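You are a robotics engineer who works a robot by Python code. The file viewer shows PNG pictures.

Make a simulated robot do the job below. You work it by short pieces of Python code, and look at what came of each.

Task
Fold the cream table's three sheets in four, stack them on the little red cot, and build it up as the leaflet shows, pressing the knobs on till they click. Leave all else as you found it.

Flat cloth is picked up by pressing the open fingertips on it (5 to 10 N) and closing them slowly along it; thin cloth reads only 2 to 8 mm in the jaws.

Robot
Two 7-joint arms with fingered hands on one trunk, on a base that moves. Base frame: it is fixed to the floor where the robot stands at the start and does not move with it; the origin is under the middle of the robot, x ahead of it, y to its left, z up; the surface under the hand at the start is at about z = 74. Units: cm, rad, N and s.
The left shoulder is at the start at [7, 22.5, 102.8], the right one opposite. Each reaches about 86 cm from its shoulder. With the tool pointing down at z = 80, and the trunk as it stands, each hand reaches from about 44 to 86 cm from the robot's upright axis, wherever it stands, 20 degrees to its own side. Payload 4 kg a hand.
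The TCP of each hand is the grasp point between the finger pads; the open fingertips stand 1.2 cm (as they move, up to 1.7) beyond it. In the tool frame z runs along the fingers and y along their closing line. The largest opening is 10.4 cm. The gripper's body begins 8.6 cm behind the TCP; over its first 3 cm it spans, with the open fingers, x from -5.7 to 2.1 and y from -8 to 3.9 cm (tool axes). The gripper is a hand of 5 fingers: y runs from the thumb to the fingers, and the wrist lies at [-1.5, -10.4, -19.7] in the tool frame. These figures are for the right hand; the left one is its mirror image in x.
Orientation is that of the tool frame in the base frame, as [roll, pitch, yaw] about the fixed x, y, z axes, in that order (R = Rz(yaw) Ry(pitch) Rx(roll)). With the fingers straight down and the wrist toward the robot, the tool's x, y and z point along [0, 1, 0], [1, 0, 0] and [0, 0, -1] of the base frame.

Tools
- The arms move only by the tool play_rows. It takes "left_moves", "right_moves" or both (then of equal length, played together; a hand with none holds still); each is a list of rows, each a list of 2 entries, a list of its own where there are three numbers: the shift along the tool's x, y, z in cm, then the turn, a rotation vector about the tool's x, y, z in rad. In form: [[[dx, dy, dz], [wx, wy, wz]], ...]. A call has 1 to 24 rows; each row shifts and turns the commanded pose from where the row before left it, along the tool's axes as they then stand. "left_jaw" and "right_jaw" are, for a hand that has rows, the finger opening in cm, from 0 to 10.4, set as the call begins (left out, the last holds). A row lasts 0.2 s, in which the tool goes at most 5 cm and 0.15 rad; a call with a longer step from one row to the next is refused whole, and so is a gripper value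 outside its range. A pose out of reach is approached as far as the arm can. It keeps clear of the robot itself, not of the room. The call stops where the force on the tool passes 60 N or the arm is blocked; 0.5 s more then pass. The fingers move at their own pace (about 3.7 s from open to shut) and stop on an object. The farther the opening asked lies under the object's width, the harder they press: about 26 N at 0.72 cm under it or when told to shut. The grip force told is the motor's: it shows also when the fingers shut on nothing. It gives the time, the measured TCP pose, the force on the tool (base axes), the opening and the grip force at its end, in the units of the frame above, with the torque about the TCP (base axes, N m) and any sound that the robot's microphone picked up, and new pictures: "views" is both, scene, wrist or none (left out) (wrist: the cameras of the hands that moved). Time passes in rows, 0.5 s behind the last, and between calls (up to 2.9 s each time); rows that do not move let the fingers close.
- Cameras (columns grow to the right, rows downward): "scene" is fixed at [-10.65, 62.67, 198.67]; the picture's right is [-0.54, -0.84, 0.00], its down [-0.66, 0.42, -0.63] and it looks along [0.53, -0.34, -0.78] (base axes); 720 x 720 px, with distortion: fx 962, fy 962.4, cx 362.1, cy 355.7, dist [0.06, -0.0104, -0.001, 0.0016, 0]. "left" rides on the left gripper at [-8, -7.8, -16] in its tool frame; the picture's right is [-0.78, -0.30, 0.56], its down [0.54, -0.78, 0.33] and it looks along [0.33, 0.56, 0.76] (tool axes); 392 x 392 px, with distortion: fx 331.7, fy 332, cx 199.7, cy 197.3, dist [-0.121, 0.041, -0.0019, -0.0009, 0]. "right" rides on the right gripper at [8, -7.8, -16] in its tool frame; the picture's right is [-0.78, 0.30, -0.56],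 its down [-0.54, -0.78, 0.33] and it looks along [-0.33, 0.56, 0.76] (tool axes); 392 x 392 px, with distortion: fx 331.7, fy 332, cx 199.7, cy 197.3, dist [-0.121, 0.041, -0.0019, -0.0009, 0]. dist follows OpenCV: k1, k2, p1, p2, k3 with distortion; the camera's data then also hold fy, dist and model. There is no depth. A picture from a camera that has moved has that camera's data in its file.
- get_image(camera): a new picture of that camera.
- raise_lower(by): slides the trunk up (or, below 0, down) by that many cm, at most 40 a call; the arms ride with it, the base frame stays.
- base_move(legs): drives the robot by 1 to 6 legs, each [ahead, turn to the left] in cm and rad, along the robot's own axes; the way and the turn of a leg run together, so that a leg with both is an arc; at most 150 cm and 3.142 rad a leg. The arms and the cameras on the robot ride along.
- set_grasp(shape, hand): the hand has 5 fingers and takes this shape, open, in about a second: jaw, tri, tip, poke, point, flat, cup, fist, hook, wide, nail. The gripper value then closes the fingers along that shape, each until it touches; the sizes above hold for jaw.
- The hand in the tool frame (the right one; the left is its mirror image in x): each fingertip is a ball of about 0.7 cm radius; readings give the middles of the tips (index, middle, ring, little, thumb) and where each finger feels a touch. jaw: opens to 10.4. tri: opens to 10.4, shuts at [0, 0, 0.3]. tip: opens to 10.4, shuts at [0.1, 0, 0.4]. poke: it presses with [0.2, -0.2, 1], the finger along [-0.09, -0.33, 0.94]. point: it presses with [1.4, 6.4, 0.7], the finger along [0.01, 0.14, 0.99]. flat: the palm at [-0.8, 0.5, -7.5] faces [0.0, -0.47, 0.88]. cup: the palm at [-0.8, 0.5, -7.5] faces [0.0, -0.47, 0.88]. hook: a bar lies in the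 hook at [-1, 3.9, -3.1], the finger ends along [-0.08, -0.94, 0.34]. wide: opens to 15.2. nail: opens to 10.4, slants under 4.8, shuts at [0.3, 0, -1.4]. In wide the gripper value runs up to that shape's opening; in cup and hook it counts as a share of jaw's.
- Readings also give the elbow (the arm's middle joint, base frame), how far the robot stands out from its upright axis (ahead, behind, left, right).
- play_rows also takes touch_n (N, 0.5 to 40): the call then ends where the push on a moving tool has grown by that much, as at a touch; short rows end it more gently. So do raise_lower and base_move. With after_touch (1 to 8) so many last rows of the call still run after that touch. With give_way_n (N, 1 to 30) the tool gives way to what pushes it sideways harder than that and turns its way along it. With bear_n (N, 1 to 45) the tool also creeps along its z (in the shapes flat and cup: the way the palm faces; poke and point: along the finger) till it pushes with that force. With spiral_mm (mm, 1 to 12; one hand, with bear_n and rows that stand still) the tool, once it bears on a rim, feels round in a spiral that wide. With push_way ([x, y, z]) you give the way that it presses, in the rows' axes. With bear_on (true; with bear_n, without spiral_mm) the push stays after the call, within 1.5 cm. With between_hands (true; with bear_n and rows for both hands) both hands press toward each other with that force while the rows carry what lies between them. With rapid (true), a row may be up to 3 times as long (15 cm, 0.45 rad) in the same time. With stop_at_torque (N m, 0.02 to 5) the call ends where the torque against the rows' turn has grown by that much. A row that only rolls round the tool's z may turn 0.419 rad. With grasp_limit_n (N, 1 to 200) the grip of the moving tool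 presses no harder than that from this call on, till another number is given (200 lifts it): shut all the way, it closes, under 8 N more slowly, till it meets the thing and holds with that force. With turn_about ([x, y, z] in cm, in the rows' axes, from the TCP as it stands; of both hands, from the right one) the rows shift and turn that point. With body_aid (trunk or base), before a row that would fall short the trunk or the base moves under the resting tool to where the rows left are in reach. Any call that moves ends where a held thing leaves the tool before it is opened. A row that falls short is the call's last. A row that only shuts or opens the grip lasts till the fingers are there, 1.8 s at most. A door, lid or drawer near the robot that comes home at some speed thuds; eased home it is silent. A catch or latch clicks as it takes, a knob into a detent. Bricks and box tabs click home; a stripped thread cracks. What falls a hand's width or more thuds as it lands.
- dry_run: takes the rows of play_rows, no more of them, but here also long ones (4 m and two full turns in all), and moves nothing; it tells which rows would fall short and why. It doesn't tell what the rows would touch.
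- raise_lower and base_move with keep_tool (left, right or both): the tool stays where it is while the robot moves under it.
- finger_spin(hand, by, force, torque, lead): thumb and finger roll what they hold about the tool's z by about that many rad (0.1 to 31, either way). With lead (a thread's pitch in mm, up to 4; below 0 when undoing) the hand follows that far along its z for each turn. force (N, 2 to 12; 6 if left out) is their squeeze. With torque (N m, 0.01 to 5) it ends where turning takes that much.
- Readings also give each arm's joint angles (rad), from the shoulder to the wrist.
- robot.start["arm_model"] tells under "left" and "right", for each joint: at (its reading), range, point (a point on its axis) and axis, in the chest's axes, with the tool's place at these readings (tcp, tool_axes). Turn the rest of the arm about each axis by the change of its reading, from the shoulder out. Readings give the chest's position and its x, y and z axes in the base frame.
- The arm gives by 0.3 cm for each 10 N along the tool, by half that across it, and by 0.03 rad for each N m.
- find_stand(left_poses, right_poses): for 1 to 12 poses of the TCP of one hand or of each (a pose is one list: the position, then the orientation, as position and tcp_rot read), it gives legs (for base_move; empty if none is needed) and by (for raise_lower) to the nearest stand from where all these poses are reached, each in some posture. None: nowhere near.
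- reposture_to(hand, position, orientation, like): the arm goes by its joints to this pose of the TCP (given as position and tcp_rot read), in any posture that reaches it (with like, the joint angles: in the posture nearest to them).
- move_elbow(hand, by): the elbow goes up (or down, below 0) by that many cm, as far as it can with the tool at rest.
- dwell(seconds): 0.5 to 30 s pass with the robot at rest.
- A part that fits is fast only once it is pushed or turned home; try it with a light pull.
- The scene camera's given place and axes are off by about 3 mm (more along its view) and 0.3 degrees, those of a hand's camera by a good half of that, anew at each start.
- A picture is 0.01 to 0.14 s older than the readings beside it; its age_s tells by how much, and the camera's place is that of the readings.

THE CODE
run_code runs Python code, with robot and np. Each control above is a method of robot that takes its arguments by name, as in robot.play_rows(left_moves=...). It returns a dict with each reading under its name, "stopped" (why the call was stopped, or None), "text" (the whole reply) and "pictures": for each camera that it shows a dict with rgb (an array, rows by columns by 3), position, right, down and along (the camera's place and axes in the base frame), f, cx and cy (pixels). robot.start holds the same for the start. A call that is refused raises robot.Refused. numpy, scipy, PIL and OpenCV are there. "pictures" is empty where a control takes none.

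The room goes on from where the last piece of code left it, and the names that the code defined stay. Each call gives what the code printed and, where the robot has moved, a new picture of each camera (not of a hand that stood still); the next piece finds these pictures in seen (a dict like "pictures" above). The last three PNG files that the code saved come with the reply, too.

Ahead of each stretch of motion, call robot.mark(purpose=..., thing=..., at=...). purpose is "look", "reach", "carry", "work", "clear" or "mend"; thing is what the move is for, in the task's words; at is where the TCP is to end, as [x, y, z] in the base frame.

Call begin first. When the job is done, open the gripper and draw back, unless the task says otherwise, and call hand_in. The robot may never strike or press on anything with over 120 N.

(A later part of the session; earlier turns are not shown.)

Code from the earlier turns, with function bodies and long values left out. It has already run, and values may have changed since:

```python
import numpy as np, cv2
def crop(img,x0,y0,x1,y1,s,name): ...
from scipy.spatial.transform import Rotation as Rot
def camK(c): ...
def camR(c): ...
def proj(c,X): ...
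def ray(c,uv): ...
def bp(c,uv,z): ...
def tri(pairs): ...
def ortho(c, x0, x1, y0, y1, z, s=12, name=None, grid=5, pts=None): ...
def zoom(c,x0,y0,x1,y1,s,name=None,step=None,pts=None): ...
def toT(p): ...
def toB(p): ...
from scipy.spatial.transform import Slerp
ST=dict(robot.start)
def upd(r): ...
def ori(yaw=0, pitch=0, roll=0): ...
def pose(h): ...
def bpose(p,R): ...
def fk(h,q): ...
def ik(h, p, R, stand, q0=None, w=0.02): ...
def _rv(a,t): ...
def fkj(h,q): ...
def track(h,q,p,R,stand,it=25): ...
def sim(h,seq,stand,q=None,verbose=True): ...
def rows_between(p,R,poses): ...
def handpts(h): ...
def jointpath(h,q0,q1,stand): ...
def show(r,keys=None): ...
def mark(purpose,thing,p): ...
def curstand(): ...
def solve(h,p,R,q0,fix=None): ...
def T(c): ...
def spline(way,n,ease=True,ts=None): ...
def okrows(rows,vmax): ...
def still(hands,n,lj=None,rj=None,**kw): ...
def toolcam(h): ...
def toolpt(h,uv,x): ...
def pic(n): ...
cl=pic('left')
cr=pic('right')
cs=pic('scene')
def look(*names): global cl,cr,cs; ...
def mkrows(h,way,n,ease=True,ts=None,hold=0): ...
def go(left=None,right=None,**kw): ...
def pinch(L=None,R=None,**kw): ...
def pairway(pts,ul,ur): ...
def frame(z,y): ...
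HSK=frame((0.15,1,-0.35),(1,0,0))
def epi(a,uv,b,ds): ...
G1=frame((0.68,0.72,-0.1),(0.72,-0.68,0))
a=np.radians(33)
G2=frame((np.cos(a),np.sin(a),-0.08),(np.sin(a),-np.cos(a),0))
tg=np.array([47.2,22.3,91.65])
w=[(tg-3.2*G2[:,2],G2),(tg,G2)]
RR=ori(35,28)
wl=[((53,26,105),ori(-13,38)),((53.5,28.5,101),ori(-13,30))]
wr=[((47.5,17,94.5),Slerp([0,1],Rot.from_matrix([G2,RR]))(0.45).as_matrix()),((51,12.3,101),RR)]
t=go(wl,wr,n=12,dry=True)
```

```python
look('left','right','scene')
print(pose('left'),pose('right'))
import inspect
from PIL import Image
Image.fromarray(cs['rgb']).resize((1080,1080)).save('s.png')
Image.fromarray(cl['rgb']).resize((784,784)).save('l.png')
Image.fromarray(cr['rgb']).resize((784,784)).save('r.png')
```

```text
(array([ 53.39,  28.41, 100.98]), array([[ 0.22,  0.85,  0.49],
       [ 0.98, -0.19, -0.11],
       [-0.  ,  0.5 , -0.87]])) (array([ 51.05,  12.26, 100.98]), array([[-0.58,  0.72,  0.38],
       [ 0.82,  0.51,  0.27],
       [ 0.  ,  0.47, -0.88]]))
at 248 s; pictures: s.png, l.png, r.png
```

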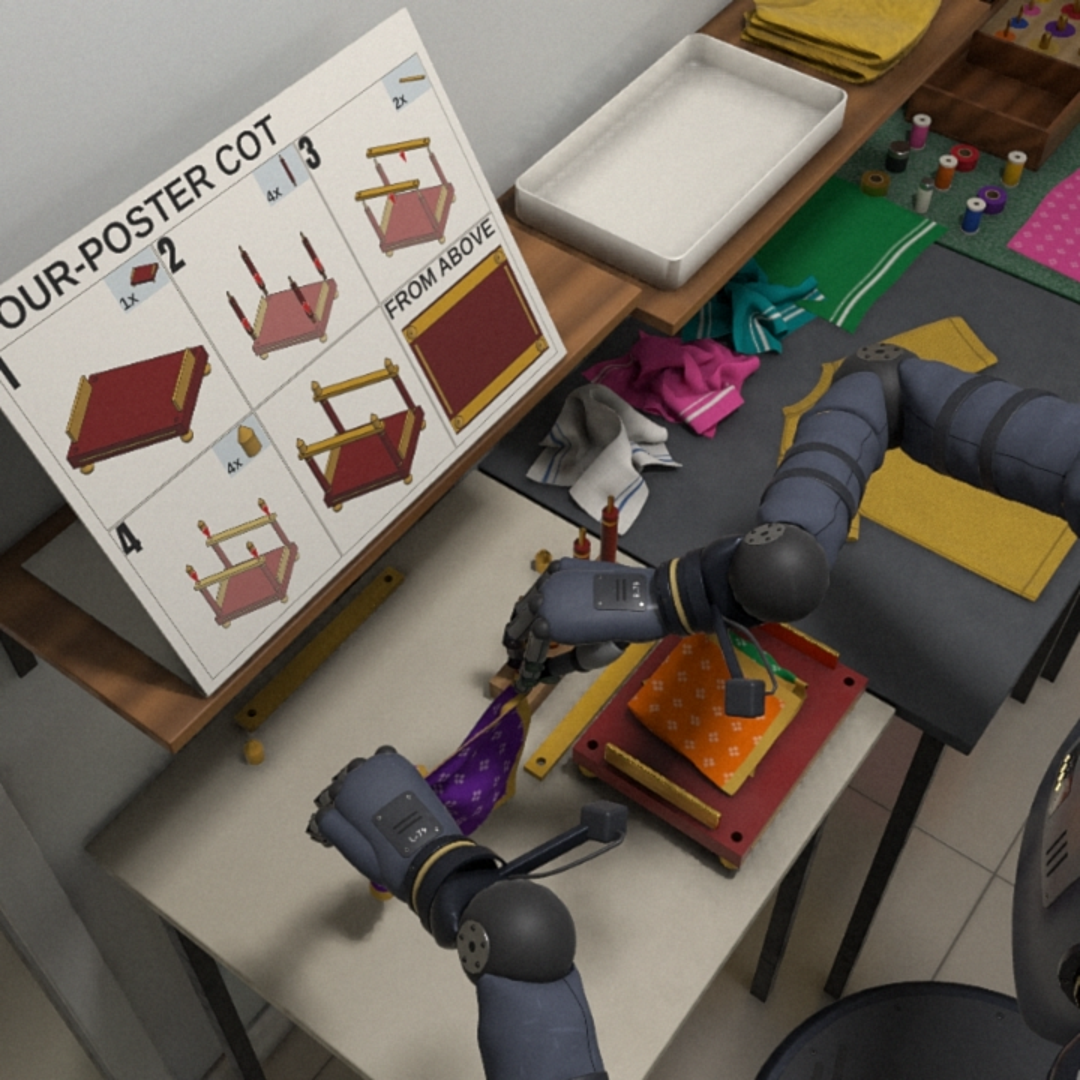

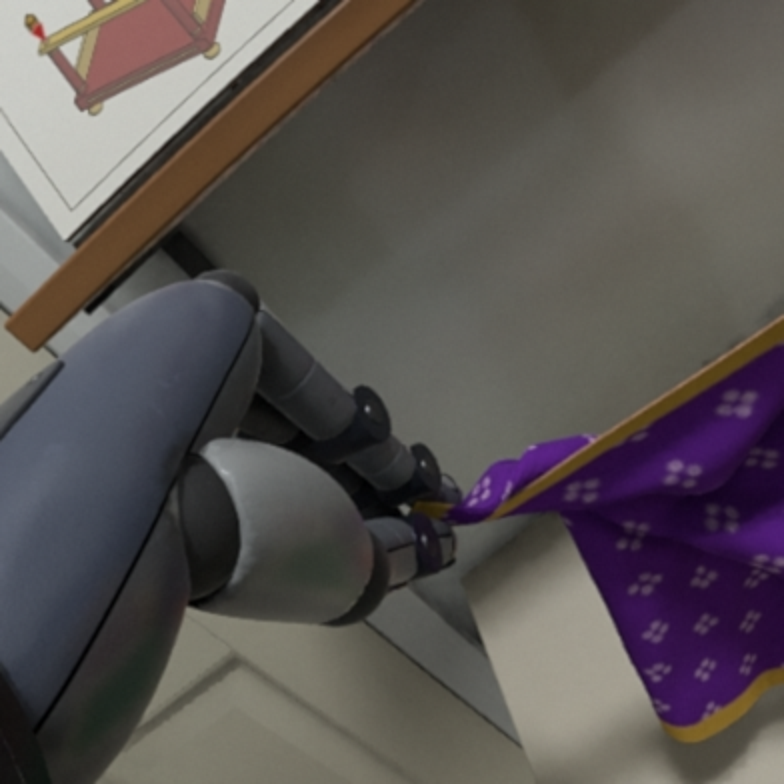

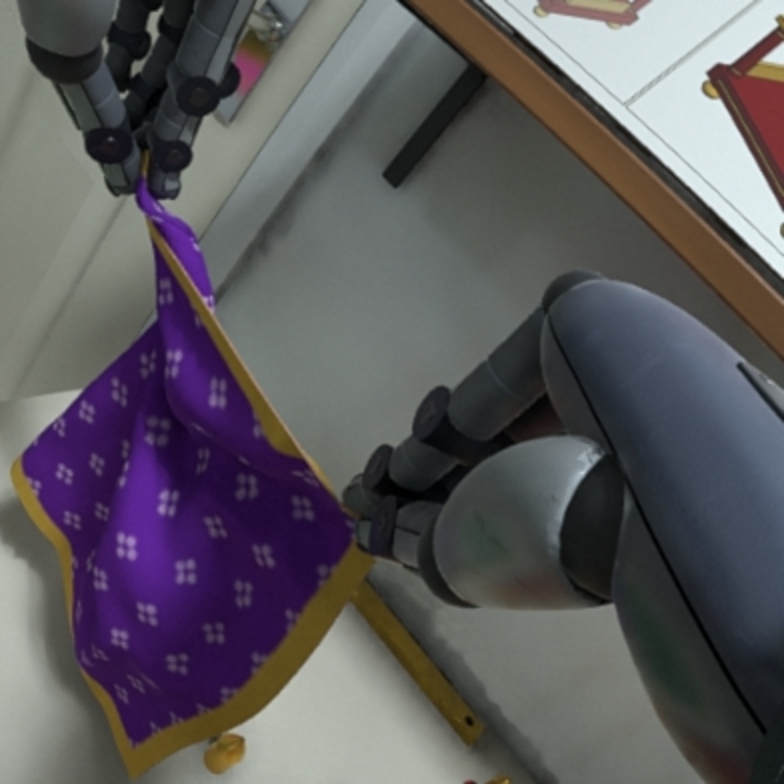

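```python
kn=[(61.2,9.5,74),(61.2,9.5,76.8),(62.3,19.7,74),(62.3,19.7,76.8),(78.1,22,74),(78.1,22,76.8)]
print(proj(cr,np.array(kn)));print(proj(cs,np.array(kn)));print(proj(cl,np.array(kn)))
zoom(cr,0,60,250,392,3,'a.png',pts=proj(cr,np.array(kn)))
zoom(cs,200,420,400,620,5,'b.png',pts=proj(cs,np.array(kn)))
zoom(cl,190,140,392,392,4,'c.png')
print(bp(cr,(112,379),75))
```

```text
[[109.09 379.36]
 [120.78 370.2 ]
 [ 68.54 308.68]
 [ 78.12 297.7 ]
 [132.75 260.24]
 [141.69 250.64]]
[[311.28 506.34]
 [310.5  496.56]
 [260.46 552.56]
 [258.84 543.15]
 [168.9  505.74]
 [165.91 495.94]]
[[475.13 260.03]
 [468.79 244.68]
 [394.96 309.37]
 [386.42 296.58]
 [317.67 251.62]
 [309.18 240.64]]
[[60.85  9.33 75.  ]]
at 248 s; pictures: a.png, b.png, c.png
```

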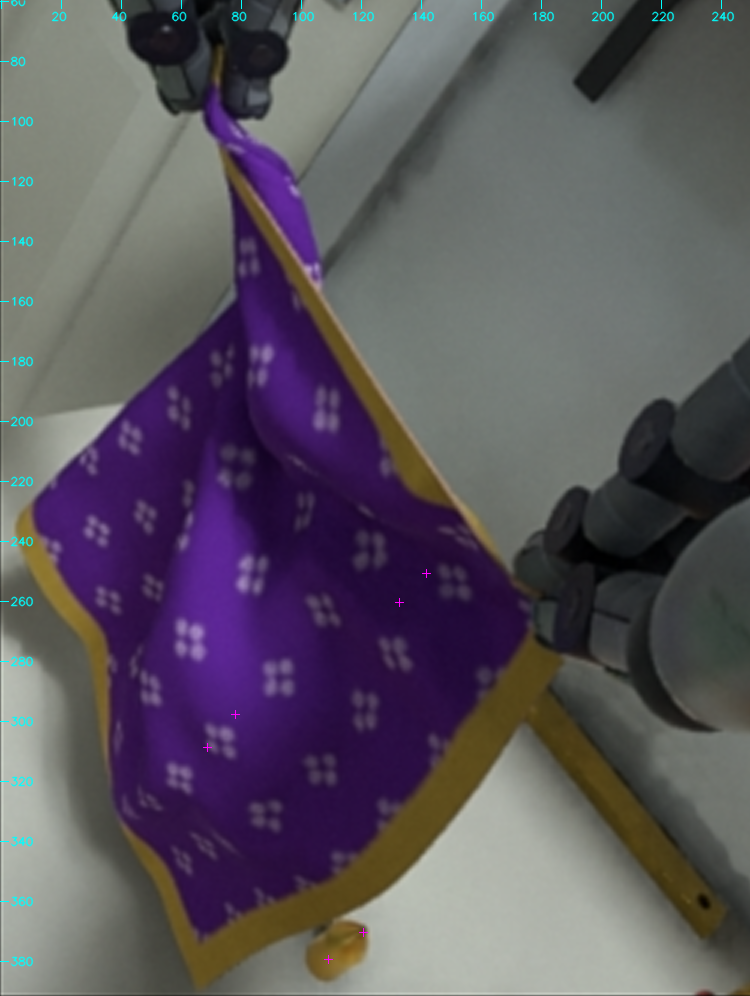

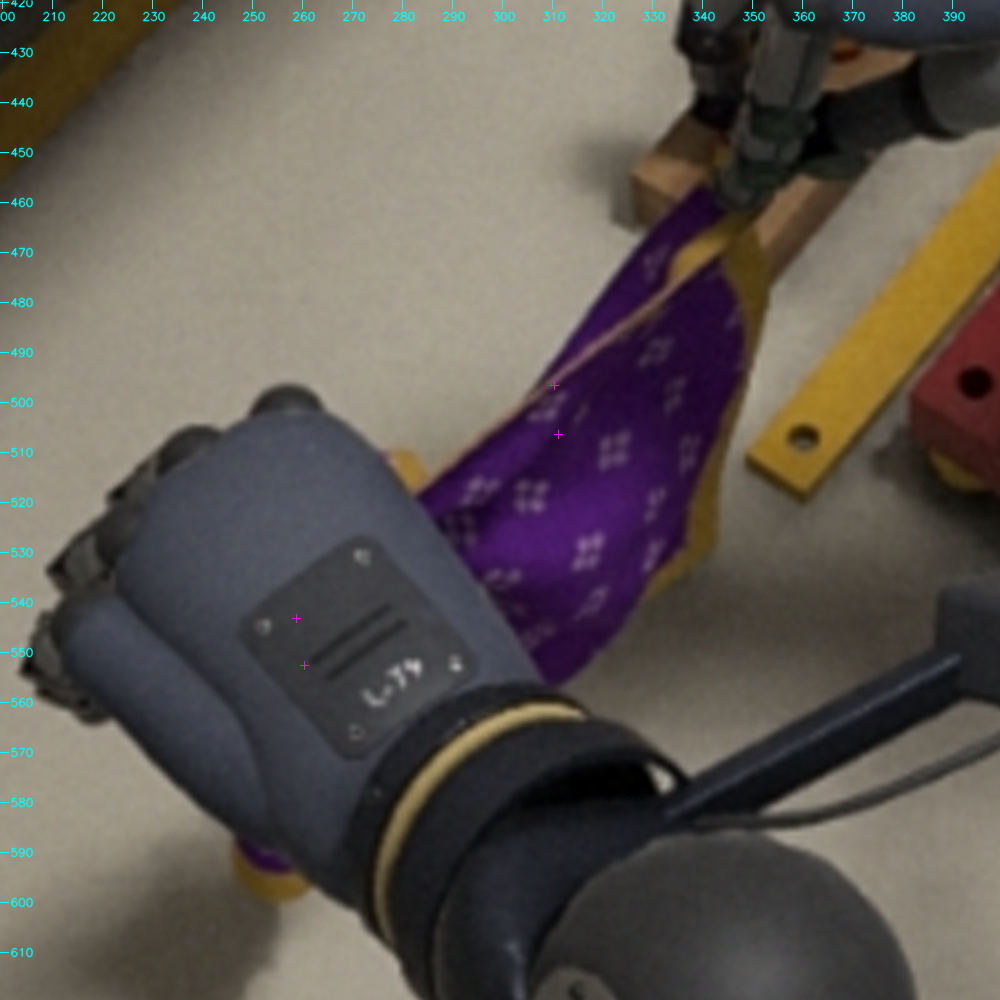

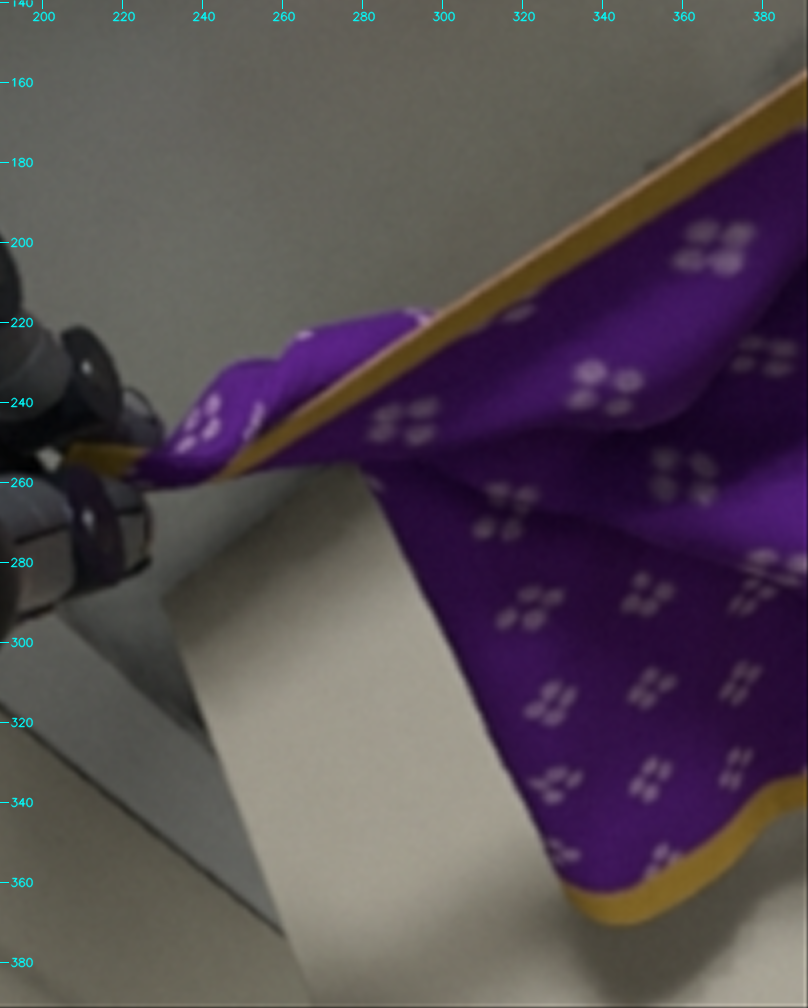

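```python
print(HSK,G1,G2,sep='\n')
print(ST['left_joint angles'],ST['right_joint angles'],curstand())
print(robot.start['arm_model']['left'])
print(tri([(cr,(65,388)),(cs,(341,530))]), tri([(cr,(6,234)),(cl,(345,369)),(cs,(255,599))]))
```

```text
[[ 0.    0.99  0.14]
 [ 0.33 -0.13  0.93]
 [ 0.94  0.05 -0.33]]
[[ 0.07  0.73  0.68]
 [ 0.07 -0.69  0.72]
 [ 0.99 -0.   -0.1 ]]
[[ 0.07  0.54  0.84]
 [ 0.04 -0.84  0.54]
 [ 1.    0.   -0.08]]
[0.932, 0.836, -0.937, 2.025, 0.644, -0.827, 0.635] [1.047, 0.628, -1.173, 2.271, 0.248, -1.396, 1.131] (np.float64(0.03513052152276364), np.float64(0.008114583016929492), 0.31300000000000006, np.float64(117.66))
{'at': [-0.35186, 1.15768, 1.12696, 2.38918, 1.4844, -1.79018, 0.4468], 'range': [[-1.15192, 2.96706], [-0.40143, 2.56563], [-2.56563, 2.56563], [0.03491, 2.51327], [-2.86234, 2.86234], [-2.00713, 2.00713], [-3.00197, 3.00197]], 'point': [[6.99, 15.48, 0.01], [6.99, 22.48, 0.01], [5.62, 31.55, -3.72], [3.8, 53.43, -11.16], [10.28, 51.04, -3.77], [22.32, 42.16, 11.08], [25.64, 42.16, 6.7]], 'axis': [[0.0, -1.0, -0.0002], [0.9388, 0.0001, -0.3445], [0.1383, -0.916, 0.3767], [0.7123, -0.1723, -0.6804], [-0.5712, 0.421, -0.7046], [-0.3449, -0.9021, -0.2595], [-0.6027, 0.0009, 0.798]], 'slides': [False, False, False, False, False, False, False], 'tcp': [32.79, 40.64, -8.63], 'tool_axes': [[0.0001, 1.0, -0.001], [1.0, -0.0001, 0.0011], [0.0011, -0.001, -1.0]]}
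(array([53.82, 11.72, 78.06]), [0.06, 0.06]) (array([55.12, 27.78, 82.05]), [0.25, 0.37, 0.22])
at 248 s; pictures: none, as the robot has not moved
```

```python
def hsL(az,dip=6): # left handshake: fingers point at azimuth az (deg, 0=ahead, neg=right)
    a=np.radians(az);d=np.radians(dip)
    return frame((np.cos(a)*np.cos(d),np.sin(a)*np.cos(d),-np.sin(d)),(-np.sin(a),np.cos(a),0))
for az in (-30,-50,-70):
    print(az,hsL(az)[:,0])
    a=np.radians(az);tgt=np.array([50,14,87.5]);p=tgt-11*np.array([np.cos(a),np.sin(a),0])
    sim('left',[(p,hsL(az)),(tgt,hsL(az))],curstand())
    go(left=[(p,hsL(az))],n=14,dry=True)
sim('right',[((50,13,110.5),ori(35,35))],curstand())
go(right=[((50,13,110.5),ori(35,35))],n=14,dry=True)
```

```text
-30 [-0.09  0.05 -0.99]
left [40.47 19.5  87.5 ] err 0.0 mg 0.36 [-0.49 -0.04 -0.27  2.11 -0.33 -0.16  1.68] elb [-12.81  17.63  87.67]
left [50.  14.  87.5] err 0.0 mg 0.16 [-0.25 -0.24 -0.35  1.86 -0.63 -0.21  1.83] elb [-3.33 13.66 86.28]
dry n=14: every row is in reach
-50 [-0.07  0.08 -0.99]
left [42.93 22.43 87.5 ] err 0.0 mg 0.51 [-0.18  0.5  -0.39  2.    0.44 -0.13  1.44] elb [-8.27 36.8  88.47]
left [50.  14.  87.5] err 0.0 mg 0.56 [-0.04  0.16 -0.46  1.85  0.29 -0.25  1.34] elb [-1.15 27.77 84.9 ]
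dry n=14: every row is in reach
-70 [-0.04  0.1  -0.99]
left [46.24 24.34 87.5 ] err 0.0 mg 0.80 [ 0.07  0.52 -0.34  1.71  1.88 -0.53  0.13] elb [-1.38 39.92 88.97]
left [50.  14.  87.5] err 0.0 mg 0.74 [ 0.16  0.34 -0.52  1.7   1.47 -0.39  0.41] elb [ 3.02 35.25 86.92]
dry n=14: every row is in reach
right (50, 13, 110.5) err 0.0 mg 0.18 [ 1.32  0.61 -1.2   2.33  0.36 -1.5   1.22] elb [ 45.04 -27.31 111.3 ]
dry n=14: every row is in reach
at 248 s; pictures: scene
```

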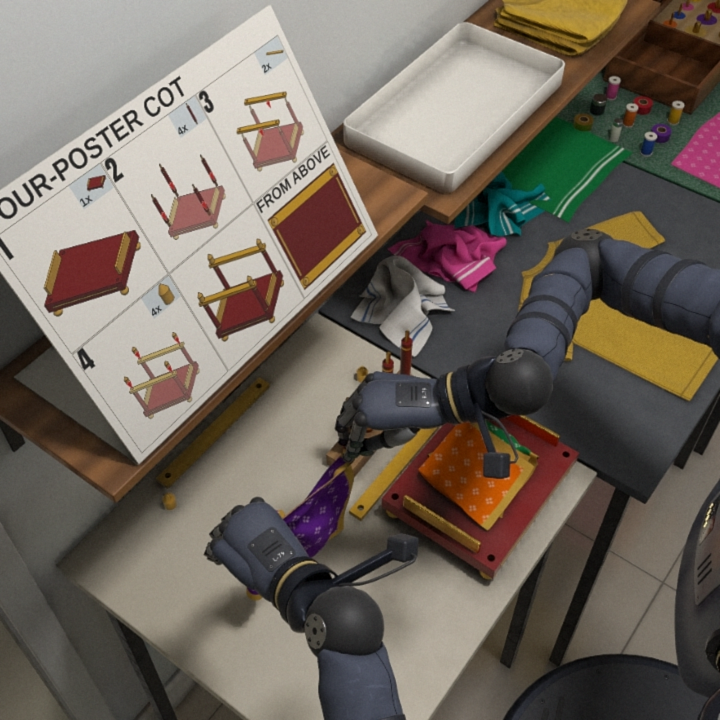

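```python
mark('mend','purple sheet (twisted at the left pinch)',(49.5,15,110.5))
pl,Rl=pose('left')
go(left=[(pl+np.array([-1,1.5,1.5]),Rl)],right=[((49.5,15,110.5),ori(35,35))],n=6,lj=3.6,quiet=True)
mark('reach','purple sheet, second corner',(43,26,88.5))
go(left=[((47,31,95),Rot.from_matrix([Rl,hsL(-55)]).mean().as_matrix()),((43,26,88.5),hsL(-55))],n=12,hold=2)
look('left','right','scene')
Image.fromarray(cl['rgb']).resize((784,784)).save('l.png')
Image.fromarray(cr['rgb']).resize((784,784)).save('r.png')
zoom(cs,220,380,460,620,4,'b.png')
```

```text
t=252.4 stopped=None
 left p=[42.98 26.05 88.47] z=[ 0.57 -0.82 -0.11] y=[ 0.82  0.57 -0.  ] w=3.63 grip=0.0 F=[-0.95  0.04 -0.6 ] q=[-0.06  0.75 -0.49  1.96  0.82 -0.02  1.29]
 right p=[ 49.41  14.99 110.47] z=[ 0.47  0.33 -0.82] y=[0.67 0.47 0.57] w=0.00 grip=11.4 F=[-0.12 -3.16  1.4 ] q=[ 1.22  0.49 -1.11  2.3   0.29 -1.57  1.14]
  | left_mean force: [-1.09, -0.33, -0.7]
  | right_mean force: [1.04, -3.0, 1.46]
  | left joints allow a turn about the tool's z of: [6.283, -3.316]
 base [0.29, -0.33, 0.674] chest z 117.7
at 253 s; pictures: scene, right, left, l.png, r.png, b.png
```

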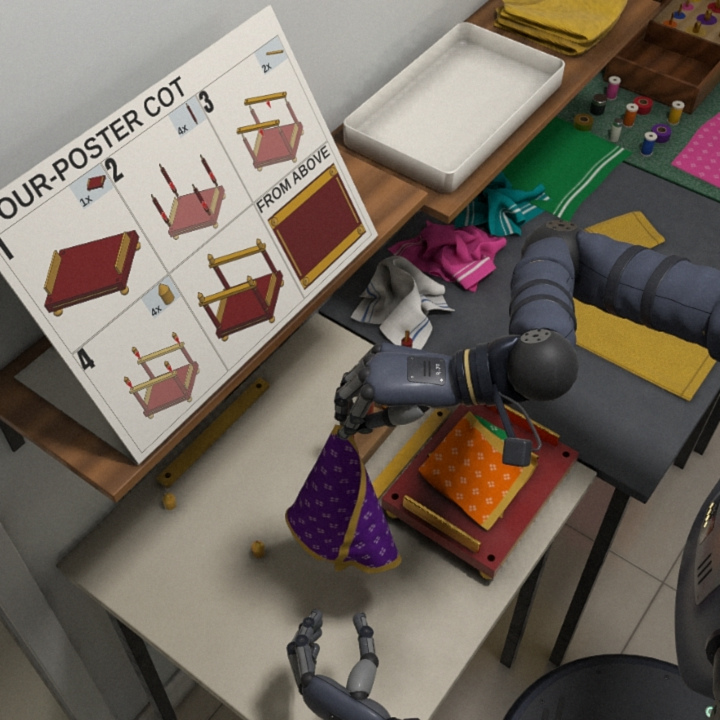

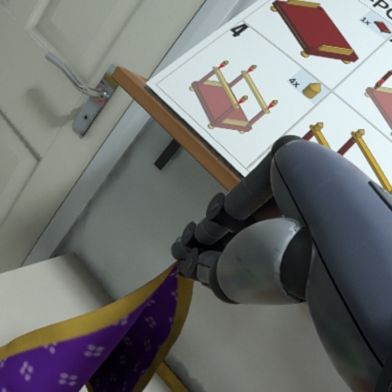

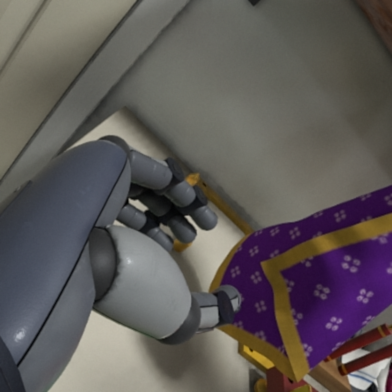

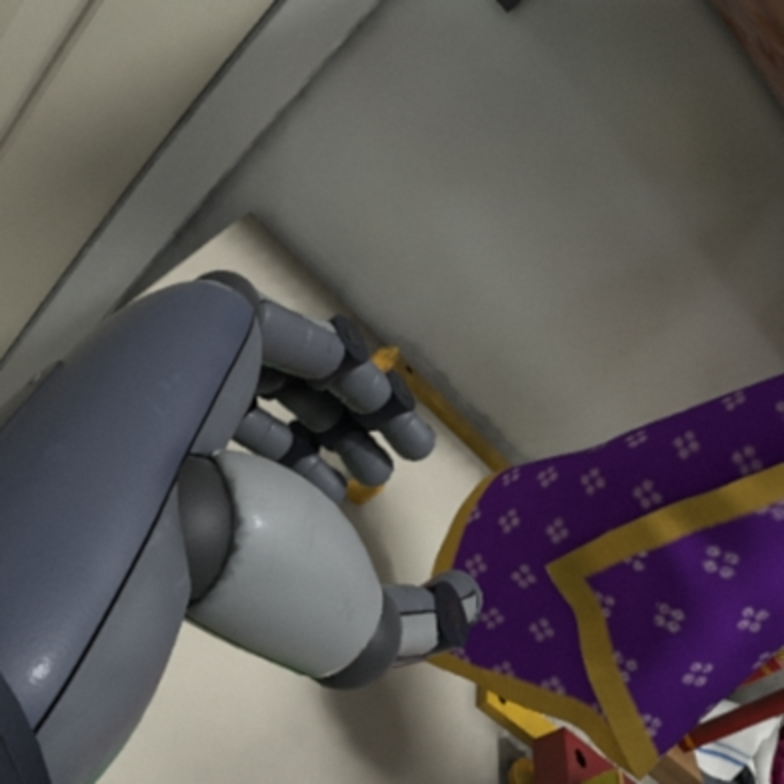

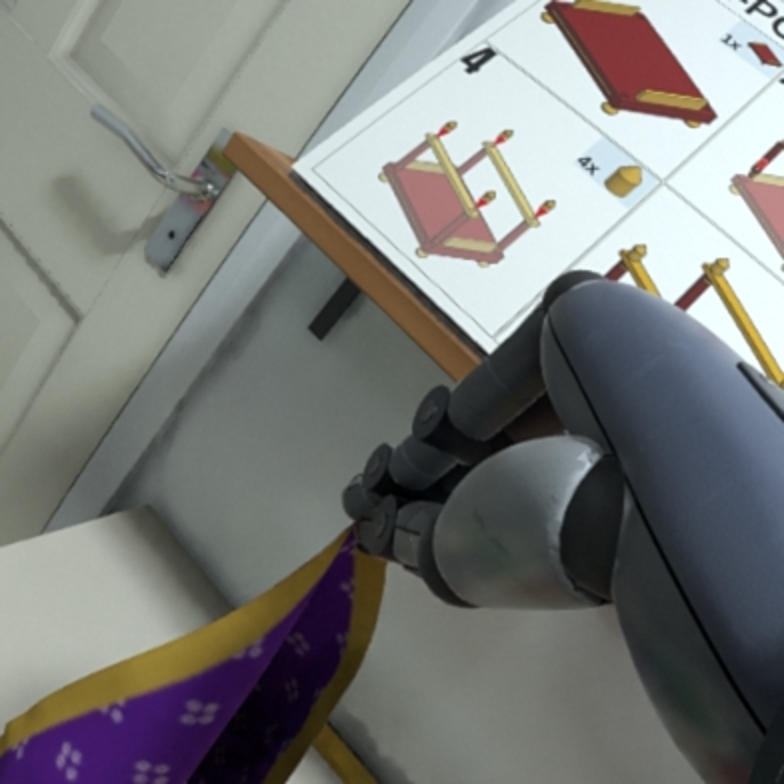

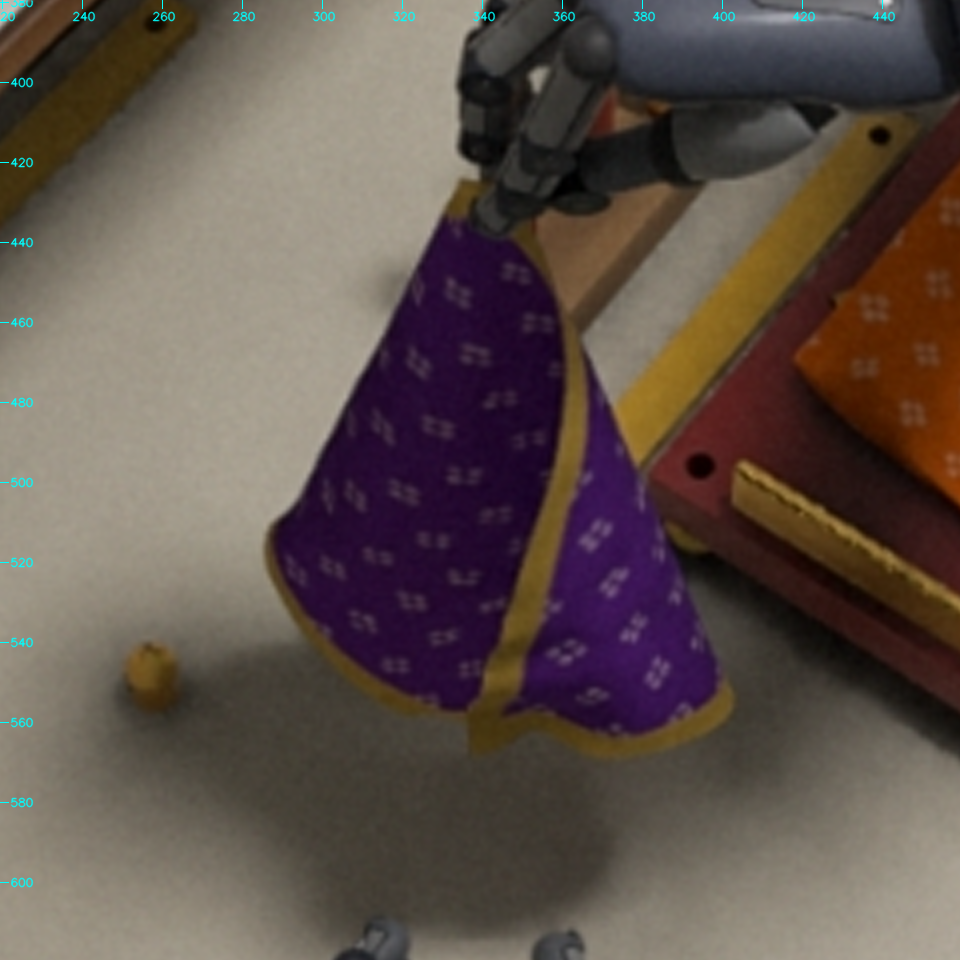

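```python
zoom(cl,200,200,392,392,5,'a.png')
B=tri([(cs,(337,568)),(cl,(273,283))]);print('B',B)
print('inner',tri([(cs,(349.5,557)),(cl,(292,288))]))
print('fold',tri([(cs,(402,555)),(cl,(322,385))]))
print('far',tri([(cs,(286,516)),(cl,(246,238))]))
print('fl1',tri([(cs,(361,542)),(cl,(335,308))]),tri([(cs,(367,553)),(cl,(313,333))]),tri([(cs,(368,513)),(cl,(360,281))]),tri([(cs,(361,542)),(cl,(320,281))]))
zoom(cs,300,470,420,590,8,'b.png')
print(cl['position'],cs['position'])
```

```text
B (array([47.07, 19.9 , 88.34]), [0.74, 0.74])
inner (array([46.62, 18.5 , 89.3 ]), [0.35, 0.35])
fold (array([41.81, 13.83, 87.94]), [0.36, 0.36])
far (array([59.18, 16.86, 83.67]), [0.0, 0.0])
fl1 (array([45.74, 16.41, 91.1 ]), [0.86, 0.86]) (array([44.84, 16.24, 88.95]), [0.93, 0.93]) (array([47.5 , 14.35, 93.18]), [0.19, 0.19]) (array([46.4 , 17.27, 91.27]), [0.19, 0.19])
[28.03 33.89 98.27] [ 11.87  62.74 198.67]
at 253 s; pictures: a.png, b.png
```

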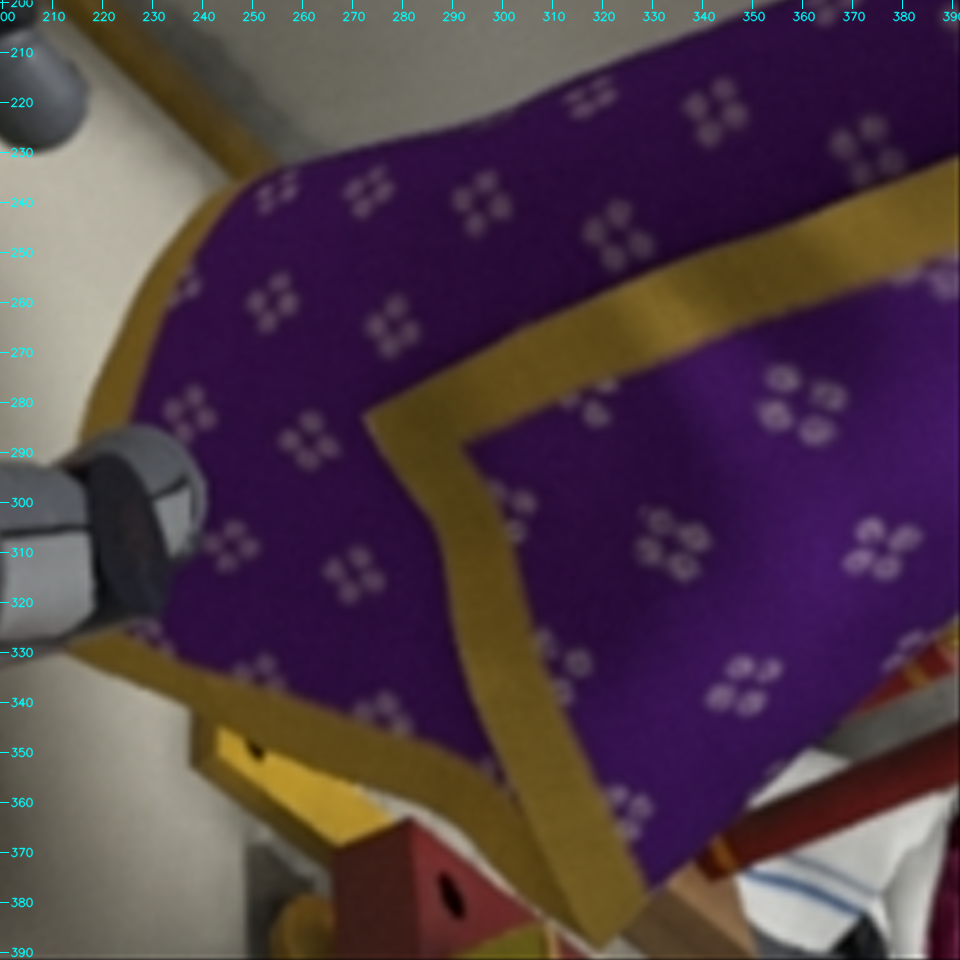

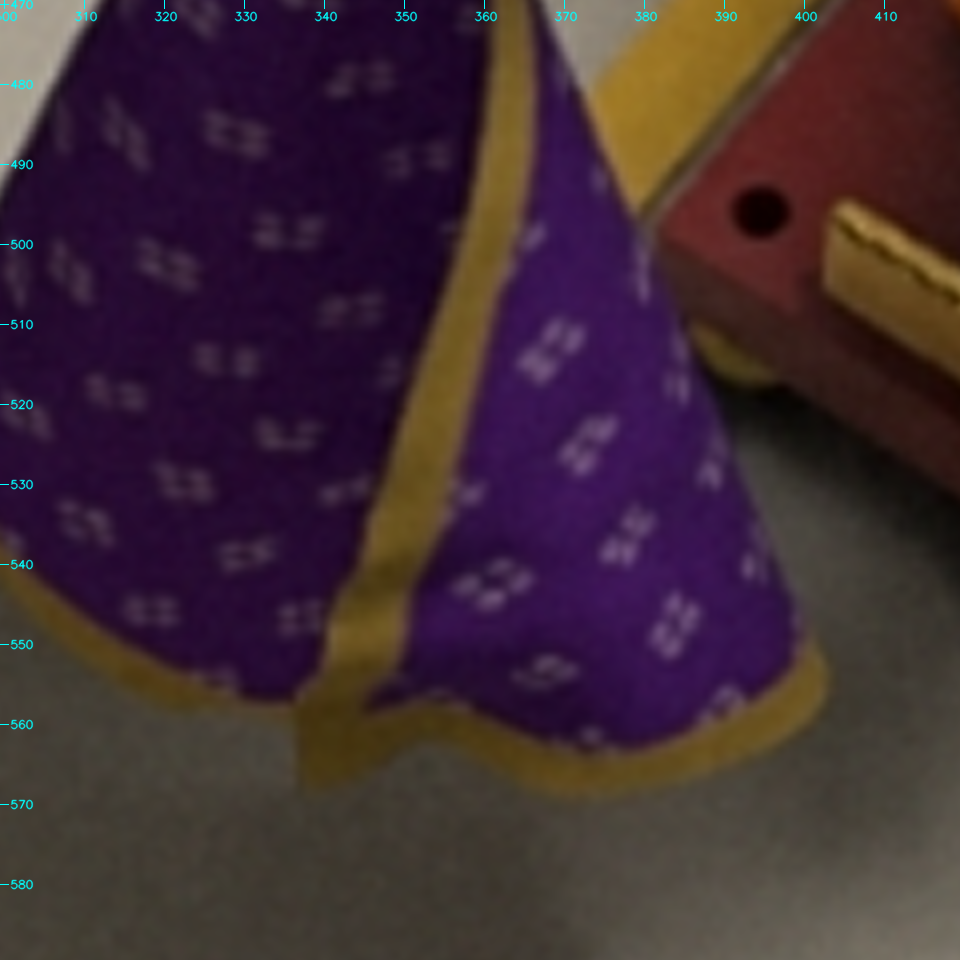

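```python
look('left','scene','right')
zoom(cl,200,200,392,392,5,'a.png')
zoom(cs,300,470,420,590,8,'b.png')
print(cl['position'],ST['t'])
```

```text
[28.02 33.88 98.29] 252.4
at 256 s; pictures: a.png, b.png
```

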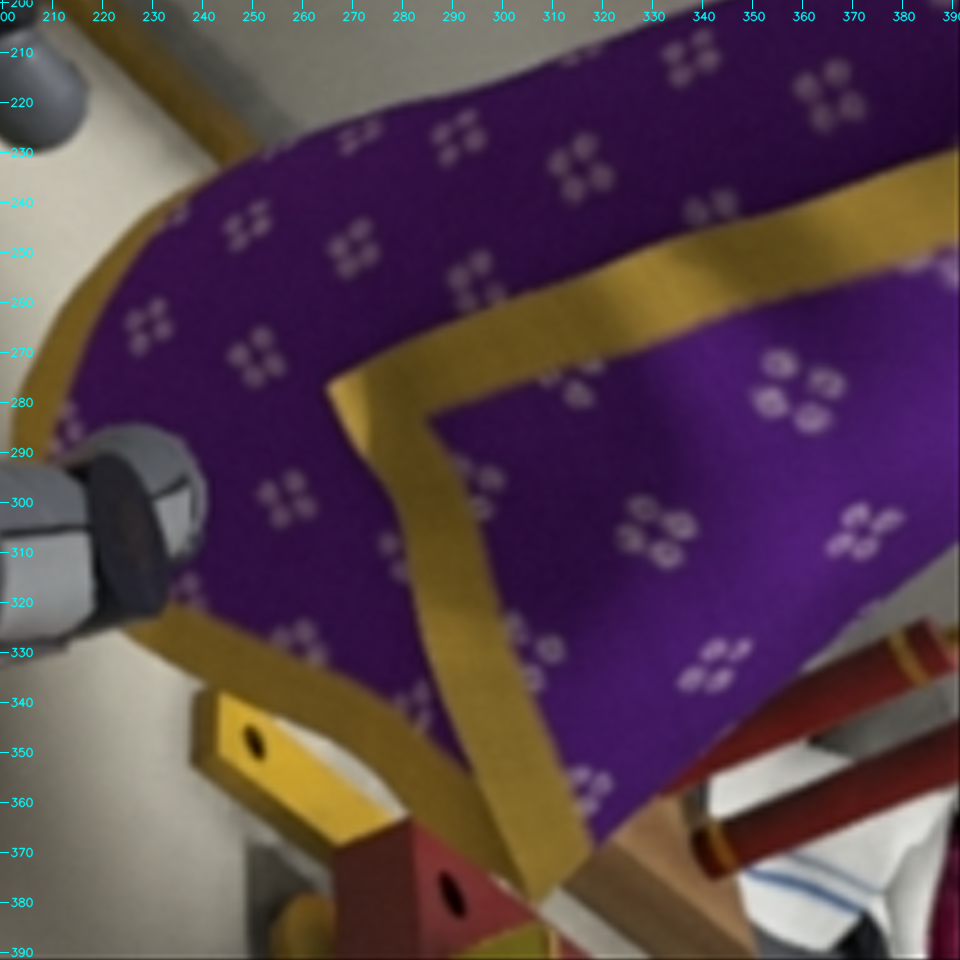

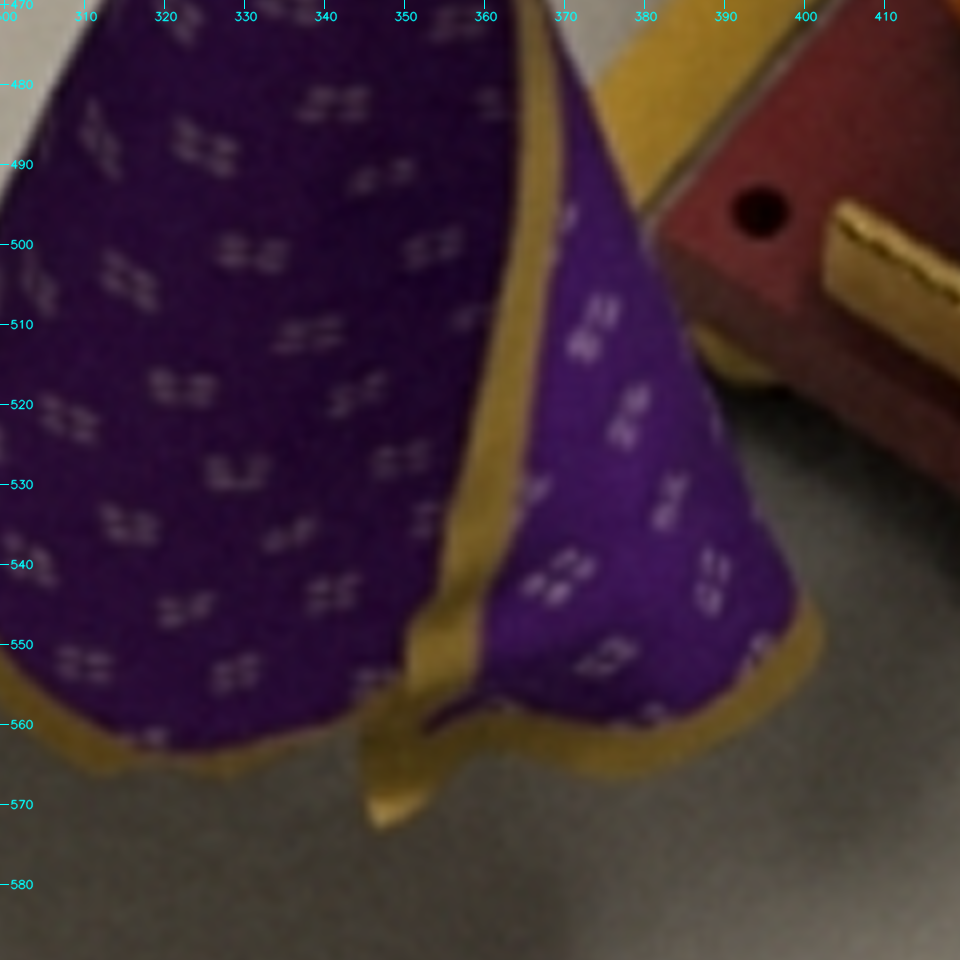

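```python
B=tri([(cs,(346.5,573)),(cl,(265,277))]);print('B',B)
print('inner',tri([(cs,(352.5,561)),(cl,(285,283))]))
print('fold',tri([(cs,(402,549)),(cl,(308,380))]))
for a,b in (((369,542),(331,306)),((375,551.5),(306,330)),((373.5,510.5),(359,278)),((388,542),(342,333)),((383,532),(372,306)),((365,531),(313,274)),((358,556),(296,298))): print(a,tri([(cs,a),(cl,b)]))
look('left','scene')
zoom(cl,200,200,392,392,5,'a.png')
zoom(cs,300,470,420,590,8,'b.png')
```

```text
B (array([46.02, 20.53, 88.67]), [0.04, 0.04])
inner (array([46.2 , 19.05, 89.33]), [0.04, 0.04])
fold (array([43.  , 12.62, 86.35]), [0.03, 0.03])
(369, 542) (array([45.41, 16.2 , 90.97]), [0.25, 0.25])
(375, 551.5) (array([44.82, 15.77, 88.47]), [0.21, 0.21])
(373.5, 510.5) (array([47.43, 14.06, 93.26]), [0.66, 0.66])
(388, 542) (array([43.73, 14.87, 90.79]), [0.02, 0.02])
(383, 532) (array([44.22, 15.36, 93.52]), [0.0, 0.0])
(365, 531) (array([47.49, 16.2 , 90.78]), [0.97, 0.97])
(358, 556) (array([45.95, 17.86, 89.23]), [0.2, 0.2])
at 259 s; pictures: a.png, b.png
```

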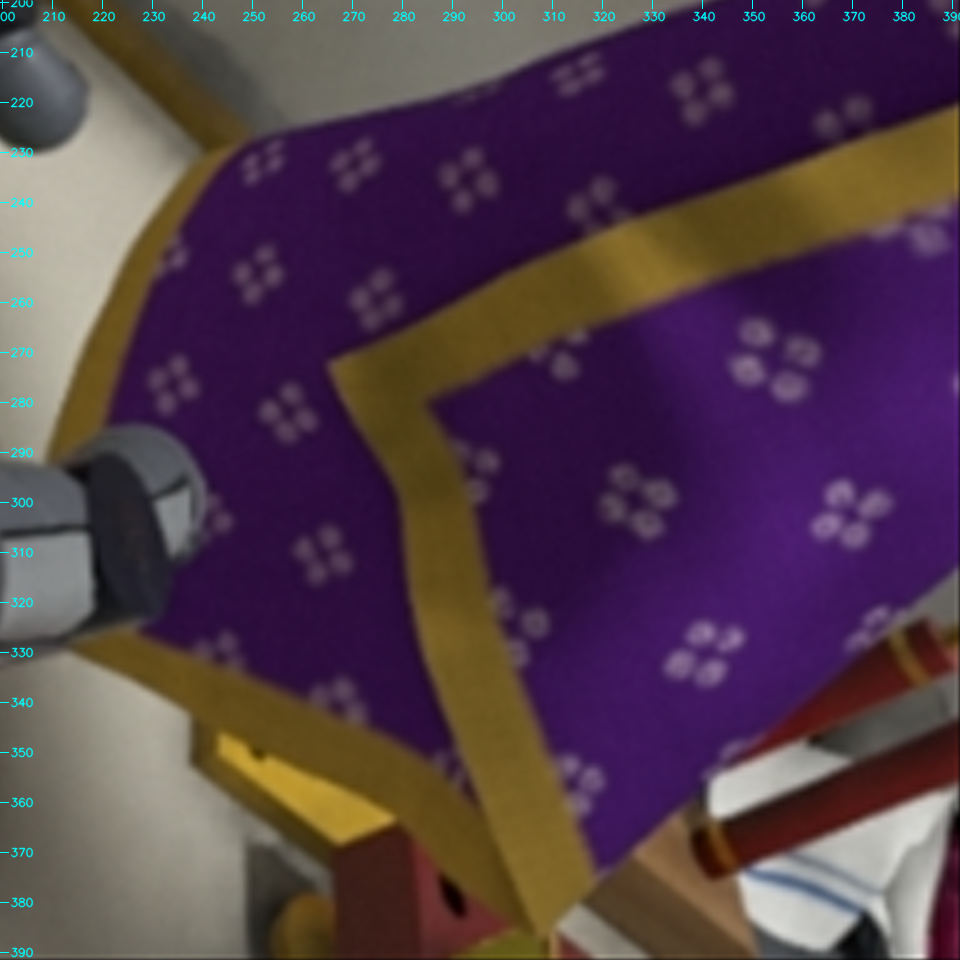

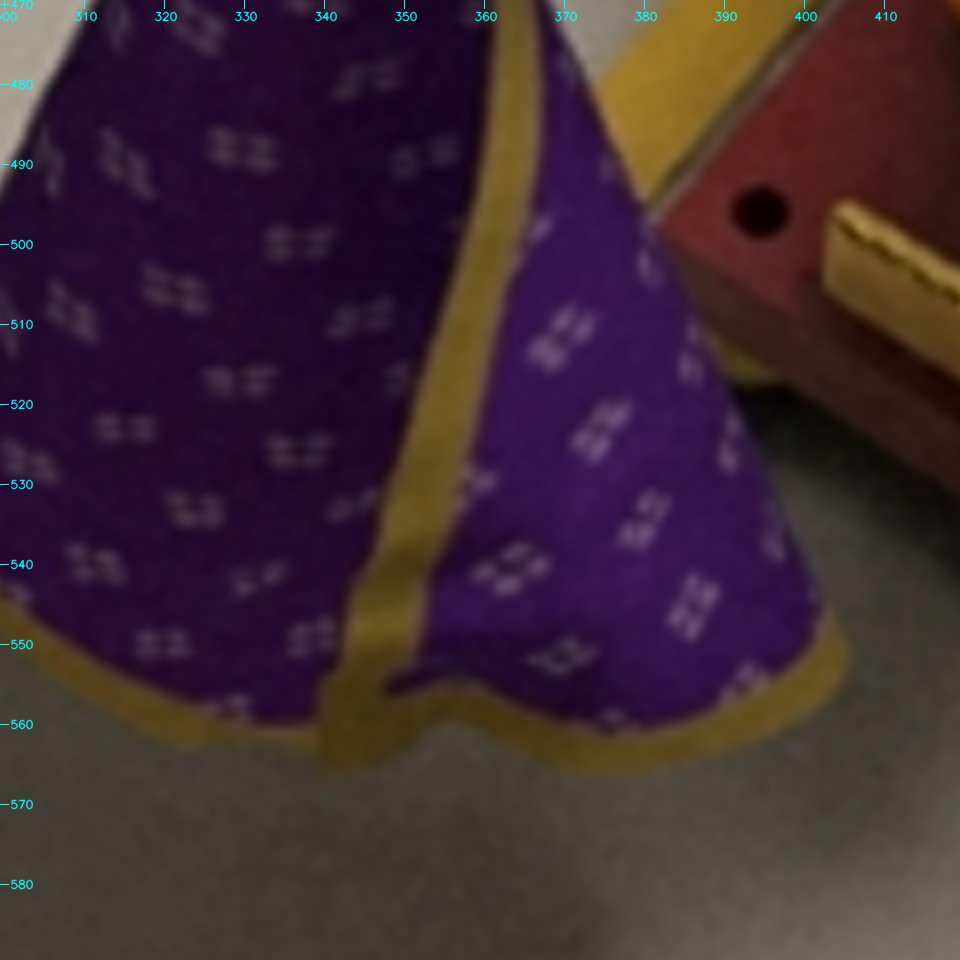

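```python
Rg=hsL(-80,4)
way=[((45.5,23.4,88.9),hsL(-76,4)),((46.4,19.0,88.9),Rg)]
t=go(left=way,n=8,dry=True)
sim('left',way,curstand())
if 'every row' in t:
    mark('reach','purple sheet, second corner',way[-1][0])
    go(left=way,n=8,hold=2)
    look('left','scene')
    zoom(cl,140,170,340,370,4.5,'a.png',pts=[(218,260)])
    zoom(cs,280,480,420,620,6,'b.png')
```

```text
dry n=8: every row is in reach
left (45.5, 23.4, 88.9) err 0.0 mg 0.82 [ 0.8   0.95 -1.48  1.69  0.68  0.42  1.84] elb [  6.24  52.65 103.39]
left (46.4, 19.0, 88.9) err 0.0 mg 0.84 [ 0.86  0.86 -1.54  1.68  0.69  0.39  1.83] elb [  9.17  51.46 102.68]
t=260.8 stopped=None
 left p=[46.39 19.02 88.93] z=[ 0.18 -0.98 -0.07] y=[0.98 0.18 0.  ] w=3.63 grip=0.1 F=[0.84 0.54 0.6 ] q=[ 0.81  0.86 -1.46  1.68  0.59  0.36  1.9 ]
 right p=[ 49.39  15.   110.47] z=[ 0.47  0.33 -0.82] y=[0.67 0.47 0.57] w=0.00 grip=11.7 F=[ 0.52 -2.87  1.4 ] q=[ 1.22  0.49 -1.11  2.3   0.29 -1.57  1.14]
  | left_mean force: [0.3, 0.93, 0.11]
  | right_mean force: [1.46, -2.57, 1.32]
  | left joints allow a turn about the tool's z of: [2.094, -1.047]
 base [0.29, -0.33, 0.674] chest z 117.7
at 261 s; pictures: scene, left, a.png, b.png
```

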